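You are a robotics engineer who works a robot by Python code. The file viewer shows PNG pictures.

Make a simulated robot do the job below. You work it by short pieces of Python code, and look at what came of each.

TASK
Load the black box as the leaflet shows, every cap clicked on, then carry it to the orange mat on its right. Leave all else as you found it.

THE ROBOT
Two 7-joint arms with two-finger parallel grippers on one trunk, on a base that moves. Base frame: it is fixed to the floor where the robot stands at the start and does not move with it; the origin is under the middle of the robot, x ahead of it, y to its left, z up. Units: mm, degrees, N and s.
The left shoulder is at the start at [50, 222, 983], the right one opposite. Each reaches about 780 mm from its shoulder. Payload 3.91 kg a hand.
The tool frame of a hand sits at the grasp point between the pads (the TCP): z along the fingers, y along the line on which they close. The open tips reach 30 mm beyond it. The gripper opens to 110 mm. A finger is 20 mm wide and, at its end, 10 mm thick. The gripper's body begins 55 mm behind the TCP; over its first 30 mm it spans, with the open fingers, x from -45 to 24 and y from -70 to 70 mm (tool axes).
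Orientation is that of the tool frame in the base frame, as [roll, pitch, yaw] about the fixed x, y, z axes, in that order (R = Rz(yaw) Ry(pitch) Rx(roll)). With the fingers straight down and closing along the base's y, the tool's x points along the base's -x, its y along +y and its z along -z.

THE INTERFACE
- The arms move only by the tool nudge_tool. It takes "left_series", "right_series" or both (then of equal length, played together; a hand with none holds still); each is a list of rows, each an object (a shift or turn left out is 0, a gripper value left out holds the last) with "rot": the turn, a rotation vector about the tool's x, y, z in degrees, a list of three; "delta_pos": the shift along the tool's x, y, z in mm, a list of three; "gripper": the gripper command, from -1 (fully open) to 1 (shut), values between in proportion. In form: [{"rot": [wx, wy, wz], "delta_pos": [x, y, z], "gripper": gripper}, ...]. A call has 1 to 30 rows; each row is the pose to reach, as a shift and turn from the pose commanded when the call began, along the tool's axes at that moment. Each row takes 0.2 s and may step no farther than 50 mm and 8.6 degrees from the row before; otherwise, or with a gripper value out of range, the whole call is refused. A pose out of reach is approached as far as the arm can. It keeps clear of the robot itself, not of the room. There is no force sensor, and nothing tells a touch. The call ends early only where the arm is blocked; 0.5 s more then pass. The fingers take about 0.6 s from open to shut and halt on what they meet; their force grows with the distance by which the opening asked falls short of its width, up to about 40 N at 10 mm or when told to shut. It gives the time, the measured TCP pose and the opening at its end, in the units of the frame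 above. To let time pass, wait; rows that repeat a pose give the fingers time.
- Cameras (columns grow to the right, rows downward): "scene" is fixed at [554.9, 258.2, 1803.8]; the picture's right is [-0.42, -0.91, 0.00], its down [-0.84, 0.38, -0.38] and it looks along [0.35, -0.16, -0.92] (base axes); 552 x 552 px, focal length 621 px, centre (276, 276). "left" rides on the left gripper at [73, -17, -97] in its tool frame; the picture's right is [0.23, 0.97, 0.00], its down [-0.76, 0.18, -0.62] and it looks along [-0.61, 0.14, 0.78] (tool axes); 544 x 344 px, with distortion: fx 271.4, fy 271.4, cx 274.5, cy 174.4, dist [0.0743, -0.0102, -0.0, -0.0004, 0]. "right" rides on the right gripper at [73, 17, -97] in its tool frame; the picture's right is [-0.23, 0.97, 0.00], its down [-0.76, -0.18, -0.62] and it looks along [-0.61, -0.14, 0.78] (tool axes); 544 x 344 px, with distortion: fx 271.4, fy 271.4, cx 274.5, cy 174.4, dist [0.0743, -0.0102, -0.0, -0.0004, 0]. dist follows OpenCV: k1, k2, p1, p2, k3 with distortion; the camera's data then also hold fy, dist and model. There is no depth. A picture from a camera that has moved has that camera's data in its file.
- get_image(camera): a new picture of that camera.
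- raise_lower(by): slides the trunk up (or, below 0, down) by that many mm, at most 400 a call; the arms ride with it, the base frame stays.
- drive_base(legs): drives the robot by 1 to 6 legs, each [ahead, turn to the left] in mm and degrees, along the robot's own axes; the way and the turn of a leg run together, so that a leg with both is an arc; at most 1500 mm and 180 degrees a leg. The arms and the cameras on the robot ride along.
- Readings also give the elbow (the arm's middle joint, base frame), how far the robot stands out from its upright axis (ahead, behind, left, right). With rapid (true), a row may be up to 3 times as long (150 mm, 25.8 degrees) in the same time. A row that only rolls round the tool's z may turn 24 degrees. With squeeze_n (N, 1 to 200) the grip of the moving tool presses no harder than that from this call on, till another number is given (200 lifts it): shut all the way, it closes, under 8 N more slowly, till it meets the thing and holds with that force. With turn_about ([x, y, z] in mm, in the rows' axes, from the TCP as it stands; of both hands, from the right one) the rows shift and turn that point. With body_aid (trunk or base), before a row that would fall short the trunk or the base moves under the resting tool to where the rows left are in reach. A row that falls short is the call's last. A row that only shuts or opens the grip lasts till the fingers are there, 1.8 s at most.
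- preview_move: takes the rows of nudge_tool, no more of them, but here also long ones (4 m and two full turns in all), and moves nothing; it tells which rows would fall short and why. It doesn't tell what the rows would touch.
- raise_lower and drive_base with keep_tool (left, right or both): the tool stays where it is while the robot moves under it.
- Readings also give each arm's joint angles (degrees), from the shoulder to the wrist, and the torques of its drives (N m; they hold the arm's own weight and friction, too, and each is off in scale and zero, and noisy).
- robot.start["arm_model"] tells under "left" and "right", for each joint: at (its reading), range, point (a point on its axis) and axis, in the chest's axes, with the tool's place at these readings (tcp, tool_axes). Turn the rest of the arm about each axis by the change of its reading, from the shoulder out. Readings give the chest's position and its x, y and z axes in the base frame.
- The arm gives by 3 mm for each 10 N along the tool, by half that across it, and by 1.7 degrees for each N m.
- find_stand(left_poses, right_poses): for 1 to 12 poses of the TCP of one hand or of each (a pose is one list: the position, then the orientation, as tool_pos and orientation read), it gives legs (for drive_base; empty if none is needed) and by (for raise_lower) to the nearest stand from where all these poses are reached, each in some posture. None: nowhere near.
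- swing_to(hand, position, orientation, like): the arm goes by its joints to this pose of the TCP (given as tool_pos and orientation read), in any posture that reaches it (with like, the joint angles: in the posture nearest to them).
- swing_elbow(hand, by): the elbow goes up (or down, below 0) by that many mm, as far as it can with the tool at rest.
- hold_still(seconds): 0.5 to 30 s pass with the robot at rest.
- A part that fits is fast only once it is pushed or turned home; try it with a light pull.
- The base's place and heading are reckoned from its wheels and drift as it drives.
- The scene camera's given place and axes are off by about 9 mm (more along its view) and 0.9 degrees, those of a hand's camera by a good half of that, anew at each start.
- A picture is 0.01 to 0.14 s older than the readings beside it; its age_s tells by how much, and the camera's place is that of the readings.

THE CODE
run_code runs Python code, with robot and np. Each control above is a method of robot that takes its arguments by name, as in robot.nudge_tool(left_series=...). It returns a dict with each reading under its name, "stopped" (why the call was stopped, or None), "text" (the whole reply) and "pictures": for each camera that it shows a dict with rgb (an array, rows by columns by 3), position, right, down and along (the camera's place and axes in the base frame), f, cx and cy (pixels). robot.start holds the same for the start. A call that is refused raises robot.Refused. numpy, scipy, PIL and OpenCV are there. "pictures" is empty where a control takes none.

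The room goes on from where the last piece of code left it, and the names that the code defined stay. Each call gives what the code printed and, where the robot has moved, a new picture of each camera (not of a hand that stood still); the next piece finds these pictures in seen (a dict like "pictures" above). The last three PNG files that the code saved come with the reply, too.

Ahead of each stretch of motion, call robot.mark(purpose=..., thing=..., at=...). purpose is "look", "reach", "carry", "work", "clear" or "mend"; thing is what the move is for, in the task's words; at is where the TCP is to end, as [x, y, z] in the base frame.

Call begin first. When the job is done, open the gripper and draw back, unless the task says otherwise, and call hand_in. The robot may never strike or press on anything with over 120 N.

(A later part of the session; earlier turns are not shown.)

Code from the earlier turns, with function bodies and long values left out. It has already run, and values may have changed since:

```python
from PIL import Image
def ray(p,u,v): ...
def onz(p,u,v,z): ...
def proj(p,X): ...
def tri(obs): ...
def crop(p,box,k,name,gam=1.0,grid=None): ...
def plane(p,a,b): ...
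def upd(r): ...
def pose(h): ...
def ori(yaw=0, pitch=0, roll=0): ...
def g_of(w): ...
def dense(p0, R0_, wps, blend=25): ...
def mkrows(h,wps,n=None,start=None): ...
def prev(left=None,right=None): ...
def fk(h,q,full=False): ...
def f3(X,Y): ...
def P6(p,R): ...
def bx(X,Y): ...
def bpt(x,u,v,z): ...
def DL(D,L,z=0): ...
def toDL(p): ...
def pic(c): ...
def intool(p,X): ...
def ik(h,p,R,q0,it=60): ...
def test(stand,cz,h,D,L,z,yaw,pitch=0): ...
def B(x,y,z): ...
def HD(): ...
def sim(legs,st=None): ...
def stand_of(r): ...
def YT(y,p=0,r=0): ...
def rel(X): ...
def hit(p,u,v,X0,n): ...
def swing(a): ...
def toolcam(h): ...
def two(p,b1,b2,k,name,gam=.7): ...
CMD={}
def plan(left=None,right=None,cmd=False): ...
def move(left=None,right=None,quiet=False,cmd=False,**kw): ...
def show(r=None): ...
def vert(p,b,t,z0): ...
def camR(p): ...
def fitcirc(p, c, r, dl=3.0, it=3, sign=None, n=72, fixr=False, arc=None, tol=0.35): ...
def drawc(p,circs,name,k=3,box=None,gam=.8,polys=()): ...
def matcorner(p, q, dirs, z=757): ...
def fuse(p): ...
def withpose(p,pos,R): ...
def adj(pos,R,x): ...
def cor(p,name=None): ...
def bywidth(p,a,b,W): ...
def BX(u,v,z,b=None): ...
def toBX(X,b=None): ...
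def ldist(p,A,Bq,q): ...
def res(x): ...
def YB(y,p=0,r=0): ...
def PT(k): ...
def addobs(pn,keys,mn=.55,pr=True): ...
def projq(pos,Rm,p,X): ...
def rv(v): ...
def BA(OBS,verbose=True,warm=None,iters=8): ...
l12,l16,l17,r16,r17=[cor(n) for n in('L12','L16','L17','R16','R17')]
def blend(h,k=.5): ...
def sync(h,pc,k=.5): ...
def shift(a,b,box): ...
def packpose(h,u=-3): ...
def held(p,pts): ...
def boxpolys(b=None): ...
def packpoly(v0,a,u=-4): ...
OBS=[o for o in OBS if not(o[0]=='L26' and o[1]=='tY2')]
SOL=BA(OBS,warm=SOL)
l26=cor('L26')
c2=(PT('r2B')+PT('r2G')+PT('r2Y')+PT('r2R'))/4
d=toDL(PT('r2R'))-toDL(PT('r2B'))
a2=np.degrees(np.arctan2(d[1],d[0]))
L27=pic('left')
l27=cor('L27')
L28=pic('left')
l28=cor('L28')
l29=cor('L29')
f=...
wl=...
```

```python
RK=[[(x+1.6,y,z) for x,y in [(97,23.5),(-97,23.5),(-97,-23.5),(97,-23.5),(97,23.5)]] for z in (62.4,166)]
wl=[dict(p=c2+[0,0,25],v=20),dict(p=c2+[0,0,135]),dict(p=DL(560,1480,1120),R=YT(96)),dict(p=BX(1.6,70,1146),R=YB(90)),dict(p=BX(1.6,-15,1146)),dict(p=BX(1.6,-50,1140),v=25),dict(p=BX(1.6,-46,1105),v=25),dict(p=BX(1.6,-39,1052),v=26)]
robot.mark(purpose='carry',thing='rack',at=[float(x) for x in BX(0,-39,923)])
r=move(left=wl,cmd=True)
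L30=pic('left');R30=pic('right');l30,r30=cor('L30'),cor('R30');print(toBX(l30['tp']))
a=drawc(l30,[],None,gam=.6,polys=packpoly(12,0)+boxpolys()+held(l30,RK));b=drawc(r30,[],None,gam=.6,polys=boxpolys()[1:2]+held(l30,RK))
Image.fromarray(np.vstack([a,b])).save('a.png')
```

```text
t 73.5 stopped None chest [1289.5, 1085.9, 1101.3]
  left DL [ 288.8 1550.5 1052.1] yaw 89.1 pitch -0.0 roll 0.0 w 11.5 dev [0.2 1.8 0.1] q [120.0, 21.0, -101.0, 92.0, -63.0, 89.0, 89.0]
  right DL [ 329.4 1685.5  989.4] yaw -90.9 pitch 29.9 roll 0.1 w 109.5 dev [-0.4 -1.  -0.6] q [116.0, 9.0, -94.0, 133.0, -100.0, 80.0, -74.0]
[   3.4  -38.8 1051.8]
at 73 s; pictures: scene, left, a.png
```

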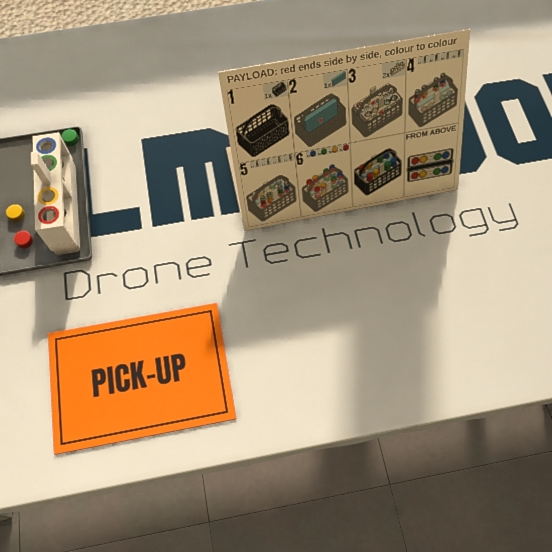

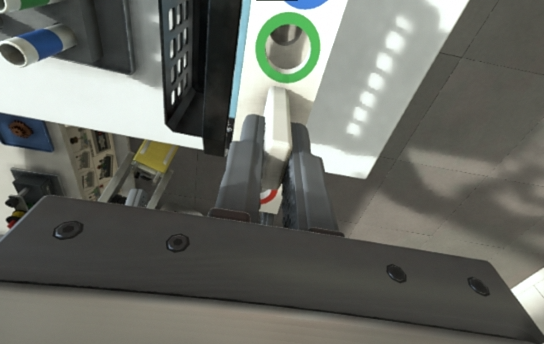

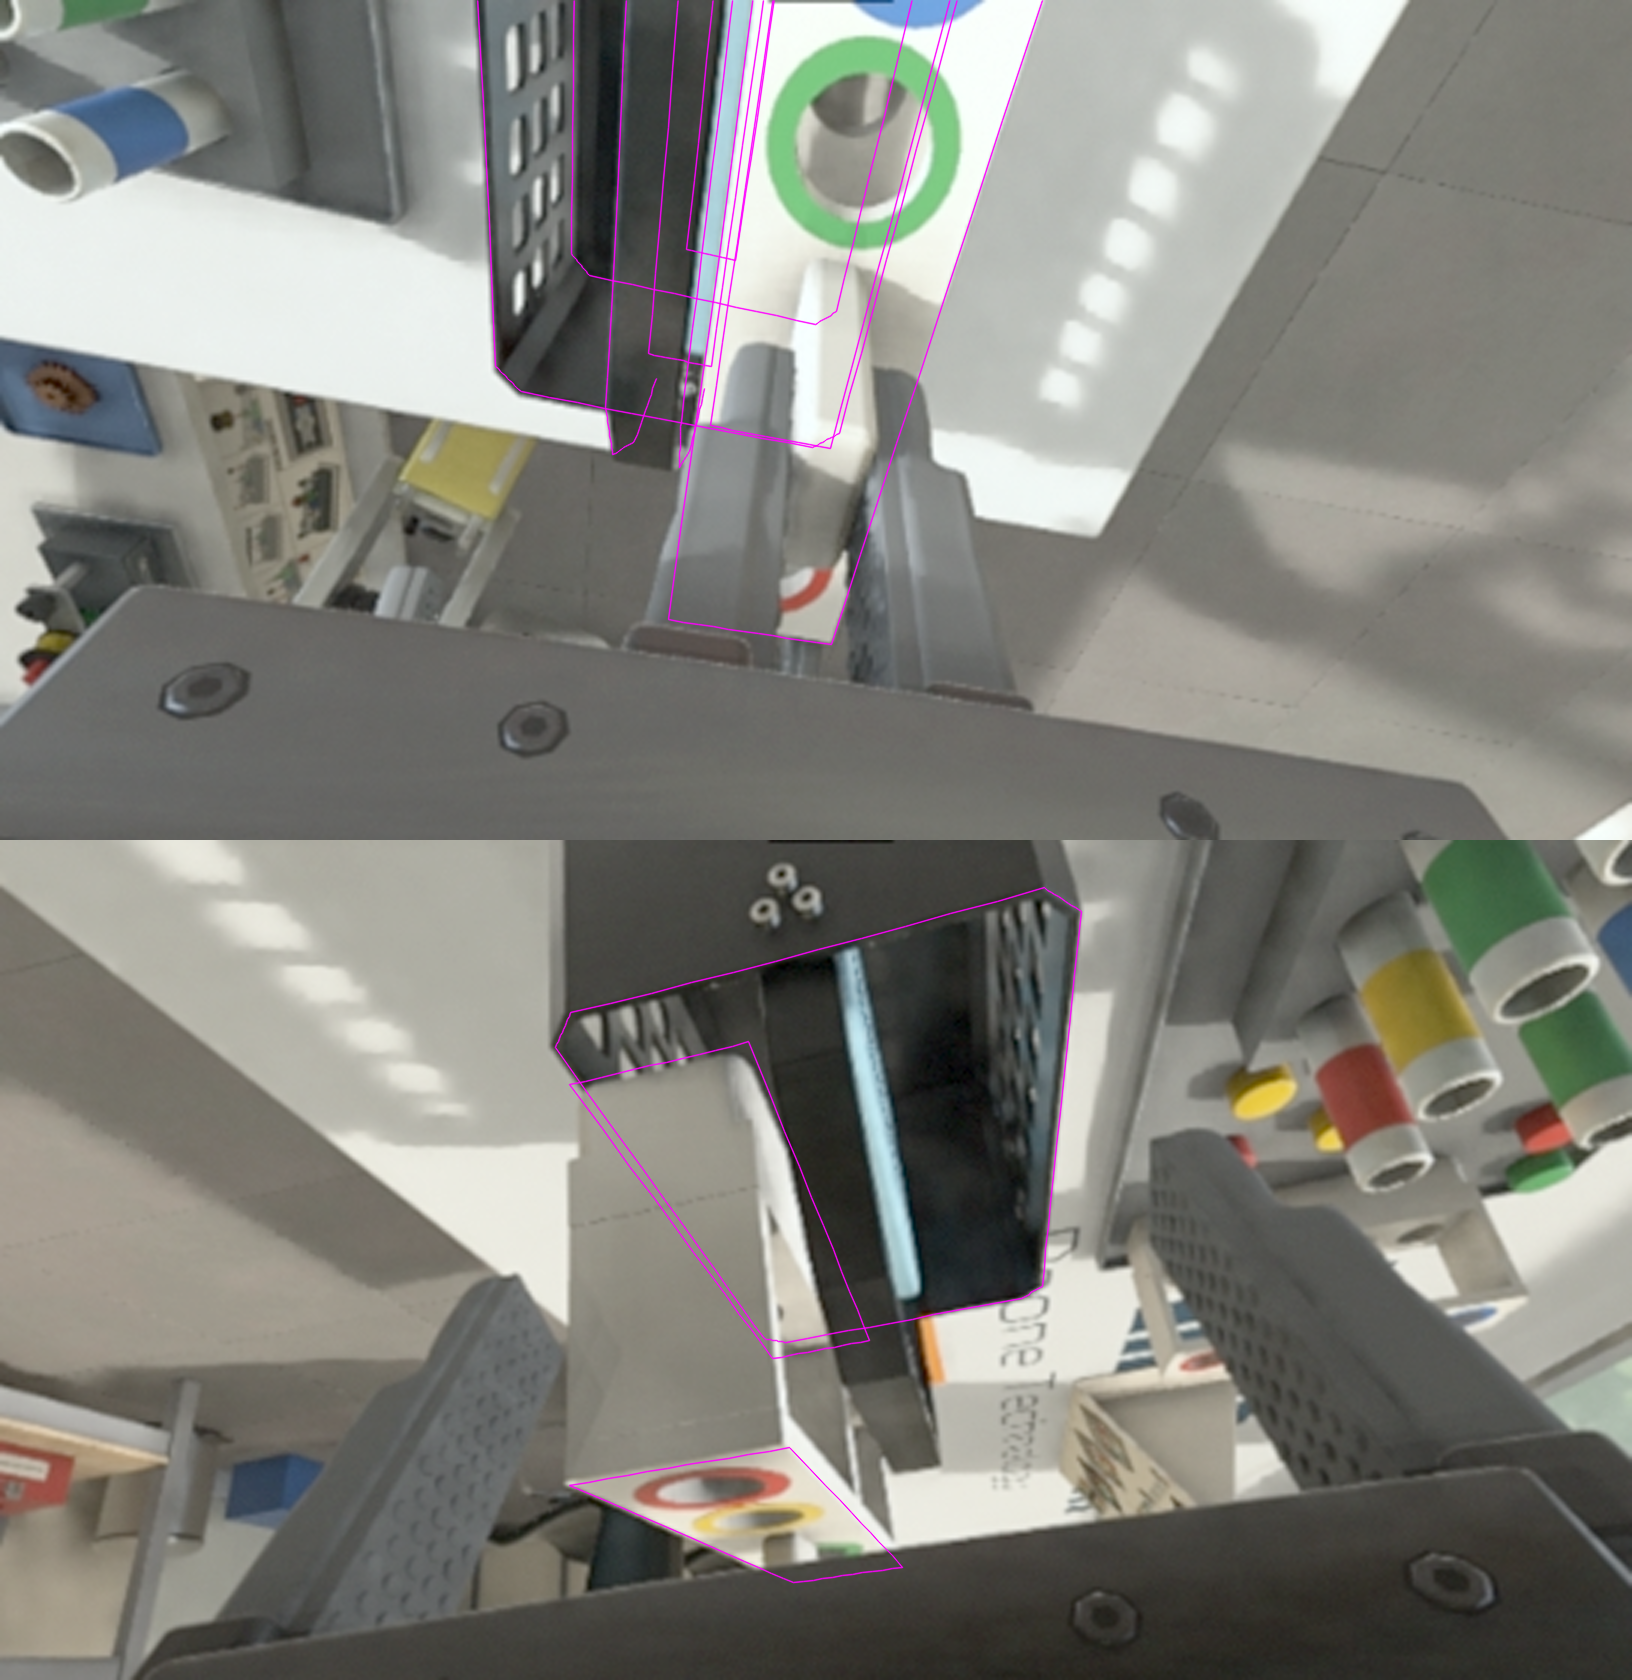

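```python
def dev(h='left'): return pose(h)[0]-CMD[h][0]
sync('left',l30,.6)
r=move(left=[dict(p=BX(1.3,-38,1035),v=17),dict(p=BX(1.3,-38,1003),v=16)],cmd=True)
if abs(dev()[2])<4:
    r=move(left=[dict(p=BX(1.3,-38,940),v=25),dict(p=BX(1.3,-38,922.5),v=9)],cmd=True)
L31=pic('left');R31=pic('right');l31,r31=cor('L31'),cor('R31');print(toBX(l31['tp']))
a=drawc(l31,[],None,gam=.6,polys=packpoly(12,0)[1:]+boxpolys()[1:2]+held(l31,RK[:1]));b=drawc(r31,[],None,gam=.6,polys=boxpolys()[1:2]+held(l31,RK[:1]))
Image.fromarray(np.vstack([a,b])).save('a.png')
```

```text
t 74.4 stopped None chest [1290.9, 1085.6, 1099.0]
  left DL [ 290.3 1548.  1004. ] yaw 89.1 pitch 0.1 roll 0.0 w 11.5 dev [ 0.6 -0.4  1. ] q [116.0, 21.0, -106.0, 95.0, -66.0, 83.0, 90.0]
  right DL [ 329.4 1685.5  989.4] yaw -90.9 pitch 29.9 roll 0.1 w 109.5 dev [-0.4 -1.  -0.6] q [116.0, 9.0, -93.0, 132.0, -100.0, 80.0, -74.0]
t 75.8 stopped None chest [1290.9, 1085.8, 1099.0]
  left DL [ 288.2 1547.5  924.6] yaw 89.2 pitch -0.0 roll -0.1 w 11.5 dev [-1.4 -0.9  2.1] q [109.0, 20.0, -110.0, 98.0, -74.0, 75.0, 93.0]
  right DL [ 329.3 1685.7  989.4] yaw -90.9 pitch 29.9 roll 0.1 w 109.5 dev [-0.5 -0.8 -0.6] q [116.0, 9.0, -93.0, 132.0, -100.0, 80.0, -74.0]
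[  0.7 -38.7 924.7]
at 76 s; pictures: scene, left, a.png
```

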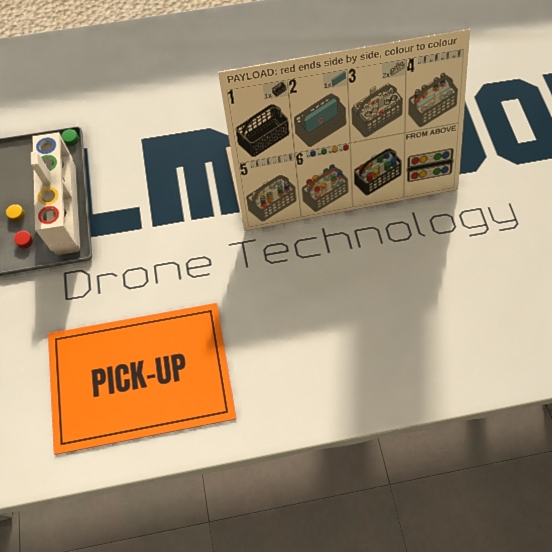

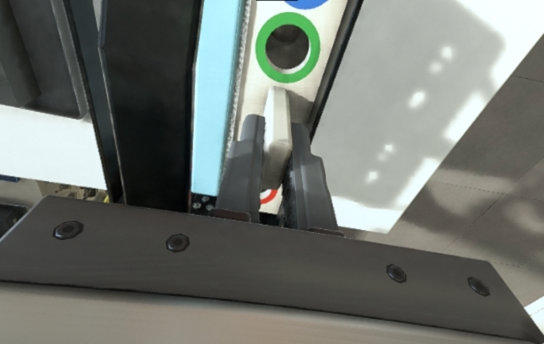

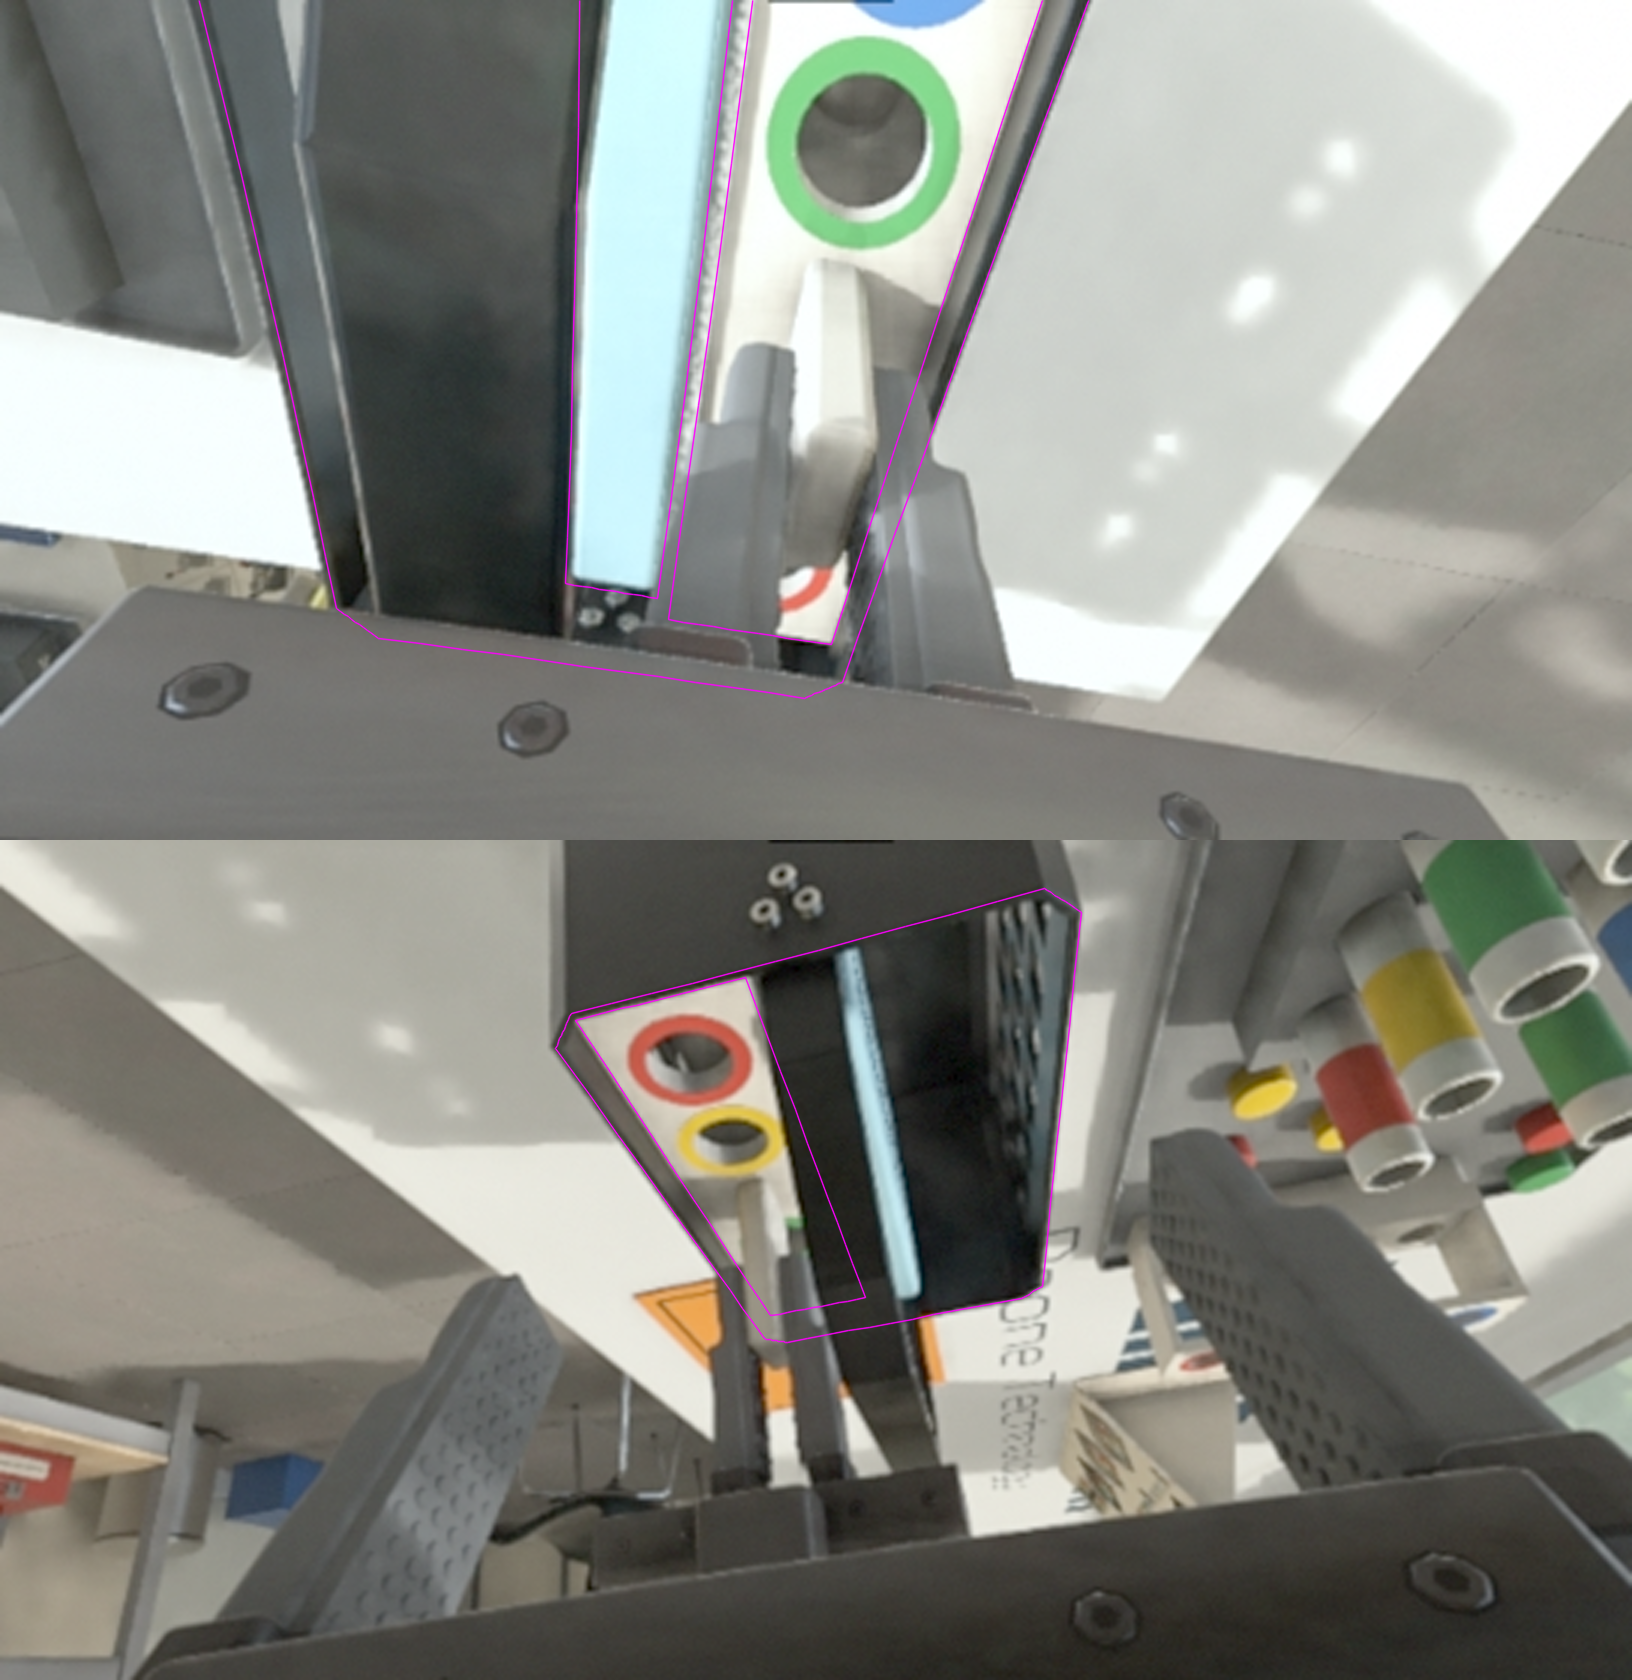

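```python
robot.mark(purpose='clear',thing='rack',at=[float(x) for x in BX(0,-39,1010)])
sync('left',l31,.2)
c1=(PT('r1B')+PT('r1R'))/2;d=toDL(PT('r1R'))-toDL(PT('r1B'));a1=np.degrees(np.arctan2(d[1],d[0]));print(toDL(c1),a1)
wl=[dict(w=19,n=2),dict(p=BX(1,-39,975),v=30),dict(p=BX(-5,-39,1012),v=35),dict(p=DL(400,1440,1020),R=YT(120),w=30),dict(p=DL(590,1256,985),R=YT(a1))]
prev(left=wl)
robot.mark(purpose='reach',thing='second rack',at=[float(c1[0]),float(c1[1]),923.])
r=move(left=wl,cmd=True)
L32=pic('left');R32=pic('right');l32,r32=cor('L32'),cor('R32')
cs=addobs('L32',['r1R','r1G','r1Y','cY1','cR1','cB1','cY2'])
a=drawc(l32,cs,None,gam=.9);b=drawc(r32,[],None,gam=.6)
Image.fromarray(np.vstack([a,b])).save('a.png')
```

```text
[ 578.8 1249.   859.3] 178.3362454222598
every row is in reach
t 79.9 stopped None chest [1289.5, 1085.9, 1102.5]
  left DL [ 587.9 1254.   987.7] yaw 178.3 pitch 0.4 roll -0.1 w 30.5 dev [-2.1 -2.   2.7] q [103.0, 30.0, -117.0, 20.0, -67.0, 94.0, 98.0]
  right DL [ 329.7 1685.9  989.5] yaw -90.9 pitch 29.9 roll -0.0 w 109.5 dev [-0.1 -0.6 -0.5] q [116.0, 9.0, -94.0, 133.0, -100.0, 80.0, -74.0]
L32 r1R [-1.2  0.5  0. ] r 18.09 in 1.00 | L32 r1G [-0.2  0.3  0. ] r 18.13 in 1.00 | L32 r1Y [-1.   0.6  0. ] r 17.96 in 0.56 | L32 cY1 [-0.8  0.8  0. ] r 14.77 in 0.94 | L32 cR1 [-0.8  1.1  0. ] r 14.67 in 1.00 | L32 cB1 [-0.4  1.3  0. ] r 14.56 in 0.71 | L32 cY2 [-0.9  1.1  0. ] r 14.78 in 0.97 |
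at 80 s; pictures: scene, left, a.png
```

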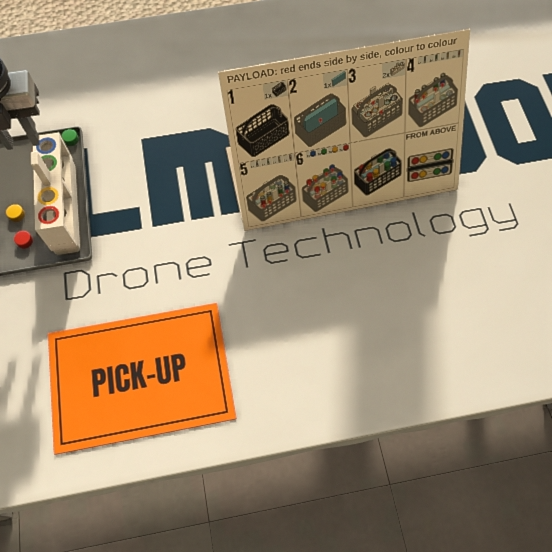

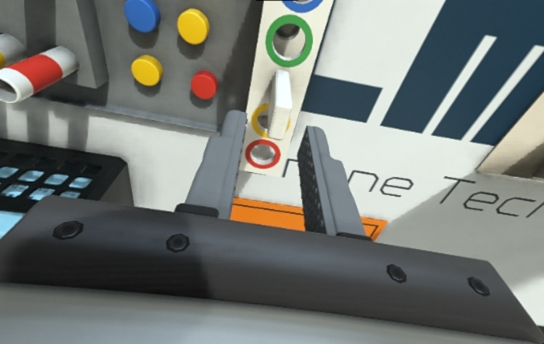

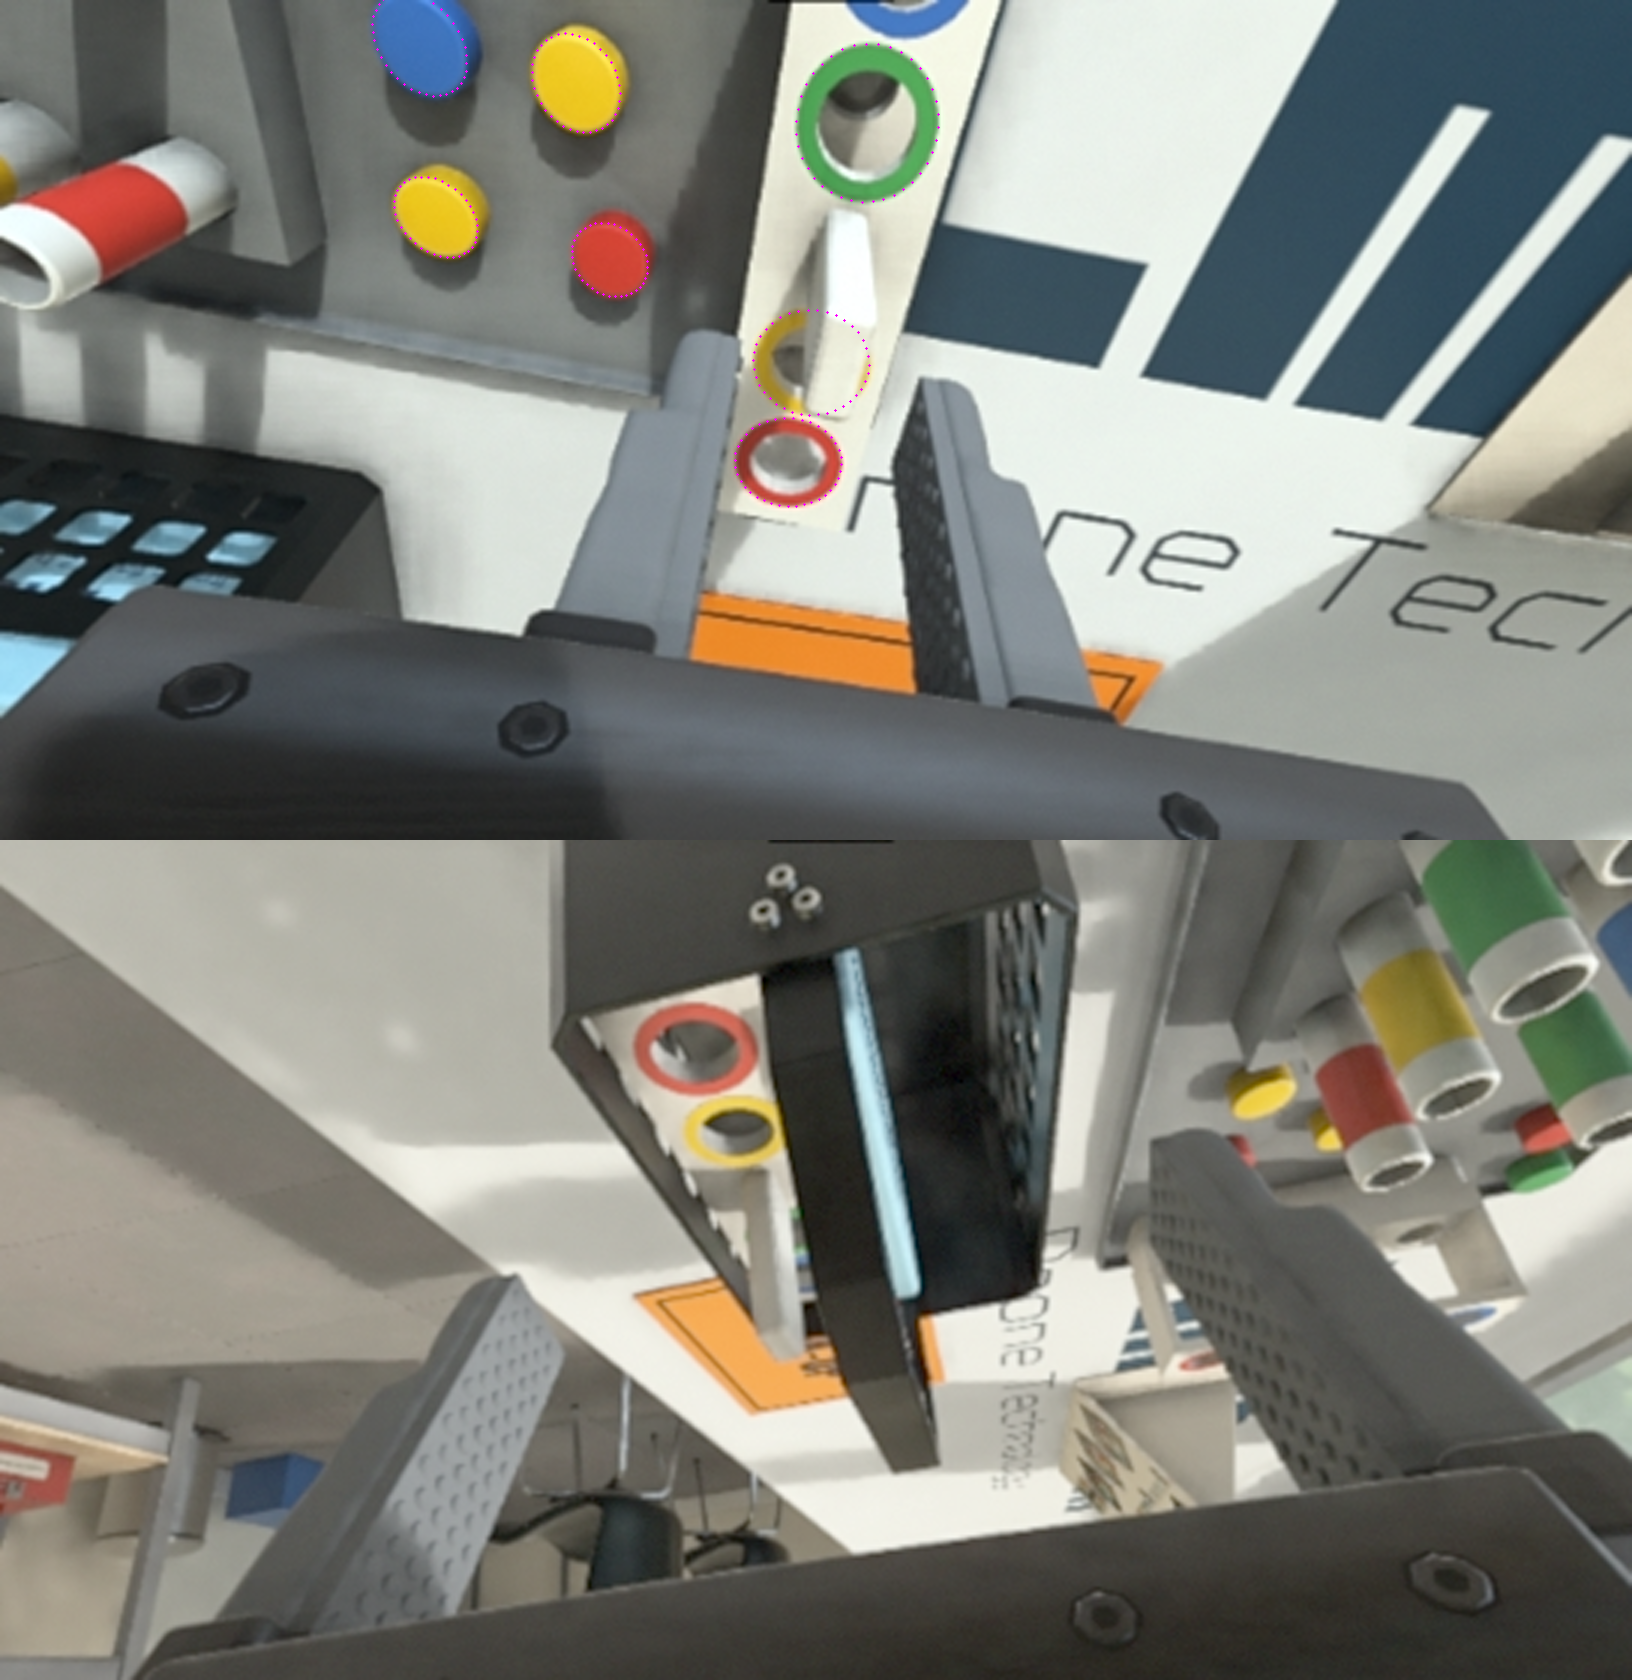

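```python
SOL=BA(OBS,warm=SOL,verbose=False);l32=cor('L32');print({k:SOL[k].round(2).tolist() for k in('left','zr','zt','zc')})
c1=(PT('r1B')+PT('r1R'))/2;d=toDL(PT('r1R'))-toDL(PT('r1B'));a1=np.degrees(np.arctan2(d[1],d[0]));c1[2]=922
sync('left',l32,.6)
r=move(left=[dict(p=c1+[0,0,35],R=YT(a1),w=28,v=30),dict(p=c1,v=18)],cmd=True)
if np.linalg.norm(dev())<5: r=move(left=[dict(w=0,n=1)],cmd=True)
L33=pic('left');l33=cor('L33');print(toDL(l33['tp']))
f=fitcirc(l33,PT('r1G'),17.9);print(intool(l33,f[0]),f[1:])
wl=[dict(p=c1+[0,0,25],v=20),dict(p=DL(570,1268,1000)),dict(p=DL(545,1320,1058),R=YT(160)),dict(p=BX(-10,95,1060),R=YB(90)),dict(p=BX(0,52,1058),v=30),dict(p=BX(0,39,1052),v=14)]
prev(left=wl)
```

```text
{'left': [1.86, 1.11, -3.41, 0.06, -0.54, 0.33], 'zr': [859.5], 'zt': [865.16], 'zc': [768.57]}
t 81.0 stopped None chest [1289.5, 1085.9, 1102.5]
  left DL [ 578.4 1247.7  922.2] yaw 178.5 pitch -0.0 roll -0.0 w 28.4 dev [-0.3 -1.4  0.2] q [95.0, 29.0, -116.0, 19.0, -67.0, 87.0, 98.0]
  right DL [ 329.6 1685.9  989.6] yaw -90.9 pitch 29.9 roll 0.1 w 109.5 dev [-0.2 -0.5 -0.4] q [116.0, 9.0, -94.0, 133.0, -100.0, 80.0, -74.0]
t 81.5 stopped None chest [1289.4, 1085.8, 1102.4]
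  left DL [ 578.3 1247.7  922.1] yaw 178.4 pitch -0.0 roll -0.0 w 11.3 dev [-0.4 -1.4  0.1] q [95.0, 29.0, -116.0, 19.0, -67.0, 87.0, 98.0]
  right DL [ 329.5 1685.8  989.5] yaw -90.9 pitch 29.9 roll 0.1 w 109.5 dev [-0.3 -0.7 -0.5] q [116.0, 9.0, -94.0, 133.0, -100.0, 80.0, -74.0]
[ 579.  1248.5  921.8]
[32.9 -0.  62.3] (np.float64(18.067453570903183), np.float64(1.0), 0.05451963605973509)
every row is in reach
at 82 s; pictures: scene, left
```

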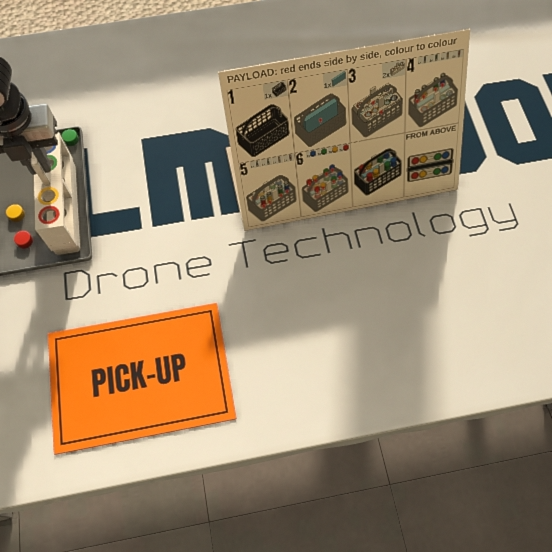

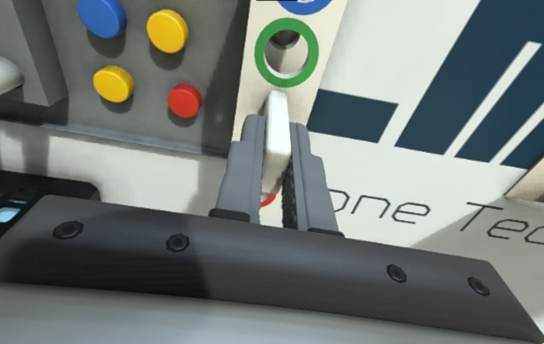

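```python
sync('left',l33,.4)
RK=[[(x-0.9,y,z) for x,y in [(97,23.5),(-97,23.5),(-97,-23.5),(97,-23.5),(97,23.5)]] for z in (62.3,166)]
robot.mark(purpose='carry',thing='second rack',at=[float(x) for x in BX(0,38,920)])
wl[-1]=dict(p=BX(-1,39,1050),v=14)
r=move(left=wl,cmd=True)
L34=pic('left');R34=pic('right');l34,r34=cor('L34'),cor('R34');print(toBX(l34['tp']))
a=drawc(l34,[],None,gam=.6,polys=packpoly(12,0)[1:]+boxpolys()[1:]+held(l34,RK[:1]));b=drawc(r34,[],None,gam=.6,polys=boxpolys()[1:2]+held(l34,RK))
Image.fromarray(np.vstack([a,b])).save('a.png')
```

```text
t 85.6 stopped None chest [1291.9, 1085.0, 1097.2]
  left DL [ 367.3 1545.6 1049.1] yaw 89.2 pitch -0.2 roll -0.2 w 11.3 dev [ 0.7  0.7 -0.9] q [124.0, 35.0, -106.0, 105.0, -62.0, 88.0, 87.0]
  right DL [ 329.5 1685.7  989.5] yaw -90.9 pitch 29.9 roll -0.0 w 109.5 dev [-0.3 -0.8 -0.5] q [116.0, 9.0, -93.0, 132.0, -100.0, 80.0, -74.0]
[  -0.2   40.  1049. ]
at 86 s; pictures: scene, left, a.png
```

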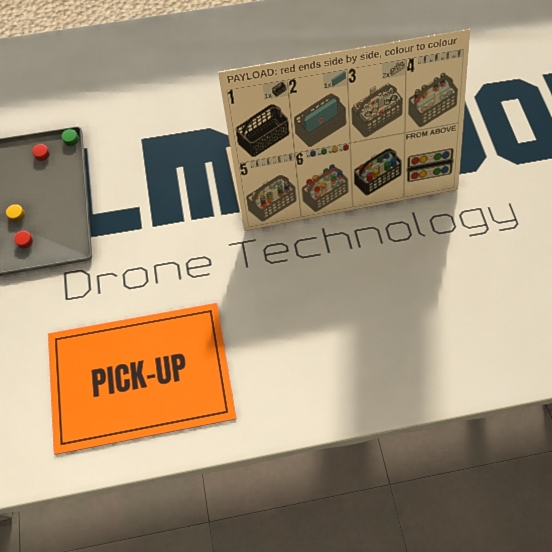

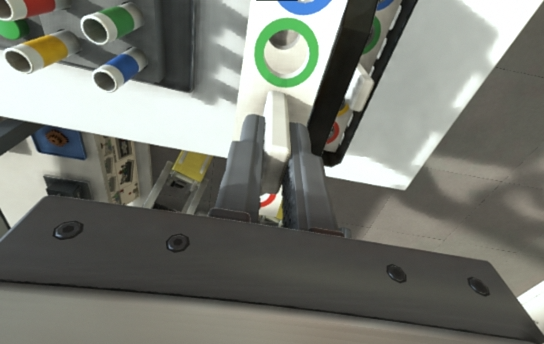

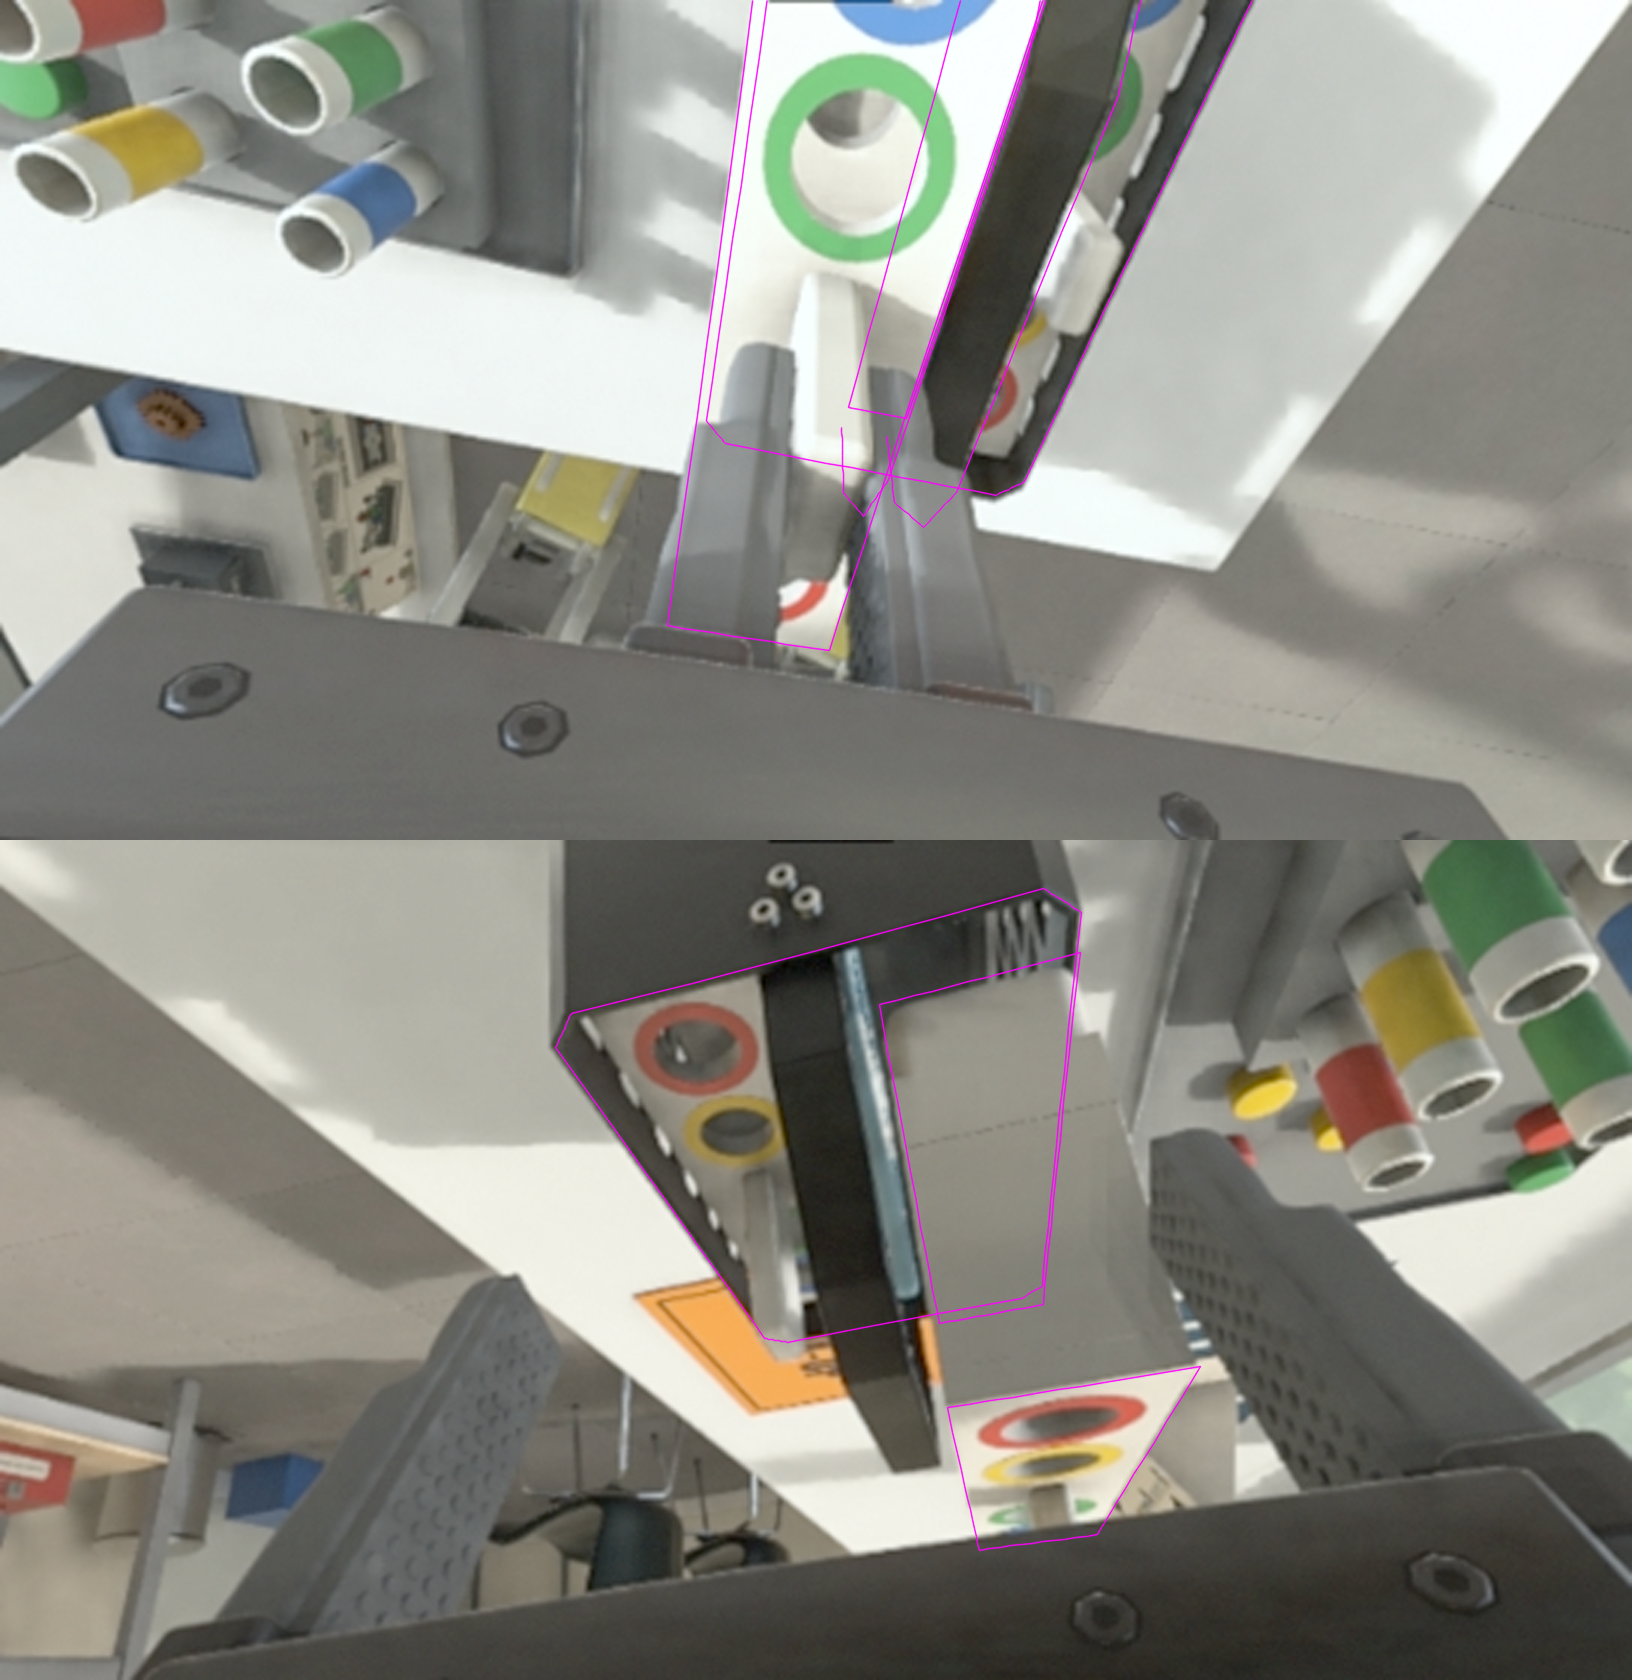

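```python
sync('left',l34,.6)
r=move(left=[dict(p=BX(-1,38,1036),v=13),dict(p=BX(-1,38,1003),v=17)],cmd=True)
if abs(dev()[2])<4:
    r=move(left=[dict(p=BX(-1,37.6,938),v=25),dict(p=BX(-1,37.6,919.5),v=9.5)],cmd=True)
L35=pic('left');R35=pic('right');l35,r35=cor('L35'),cor('R35');print(toBX(l35['tp']))
a=drawc(l35,[],None,gam=.6,polys=boxpolys()[1:2]+held(l35,RK[:1]));b=drawc(r35,[],None,gam=.6,polys=boxpolys()[1:2]+held(l35,RK[:1]))
Image.fromarray(np.vstack([a,b])).save('a.png')
```

```text
t 86.6 stopped None chest [1291.8, 1084.8, 1097.2]
  left DL [ 365.9 1543.7 1002.1] yaw 89.2 pitch -0.1 roll -0.2 w 11.3 dev [ 0.3 -1.2 -0.9] q [120.0, 35.0, -108.0, 108.0, -67.0, 83.0, 89.0]
  right DL [ 329.6 1685.6  989.4] yaw -90.9 pitch 29.9 roll 0.1 w 109.5 dev [-0.2 -0.9 -0.6] q [116.0, 9.0, -93.0, 132.0, -100.0, 80.0, -74.0]
t 87.9 stopped None chest [1290.9, 1085.3, 1100.6]
  left DL [ 364.4 1544.5  921.6] yaw 89.1 pitch -0.1 roll -0.1 w 11.3 dev [-0.8 -0.4  2.1] q [112.0, 35.0, -114.0, 111.0, -77.0, 74.0, 92.0]
  right DL [ 329.6 1685.8  989.5] yaw -90.9 pitch 29.9 roll 0.1 w 109.5 dev [-0.2 -0.6 -0.5] q [116.0, 9.0, -94.0, 133.0, -100.0, 80.0, -74.0]
[ -0.9  38.1 921. ]
at 88 s; pictures: scene, left, a.png
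```

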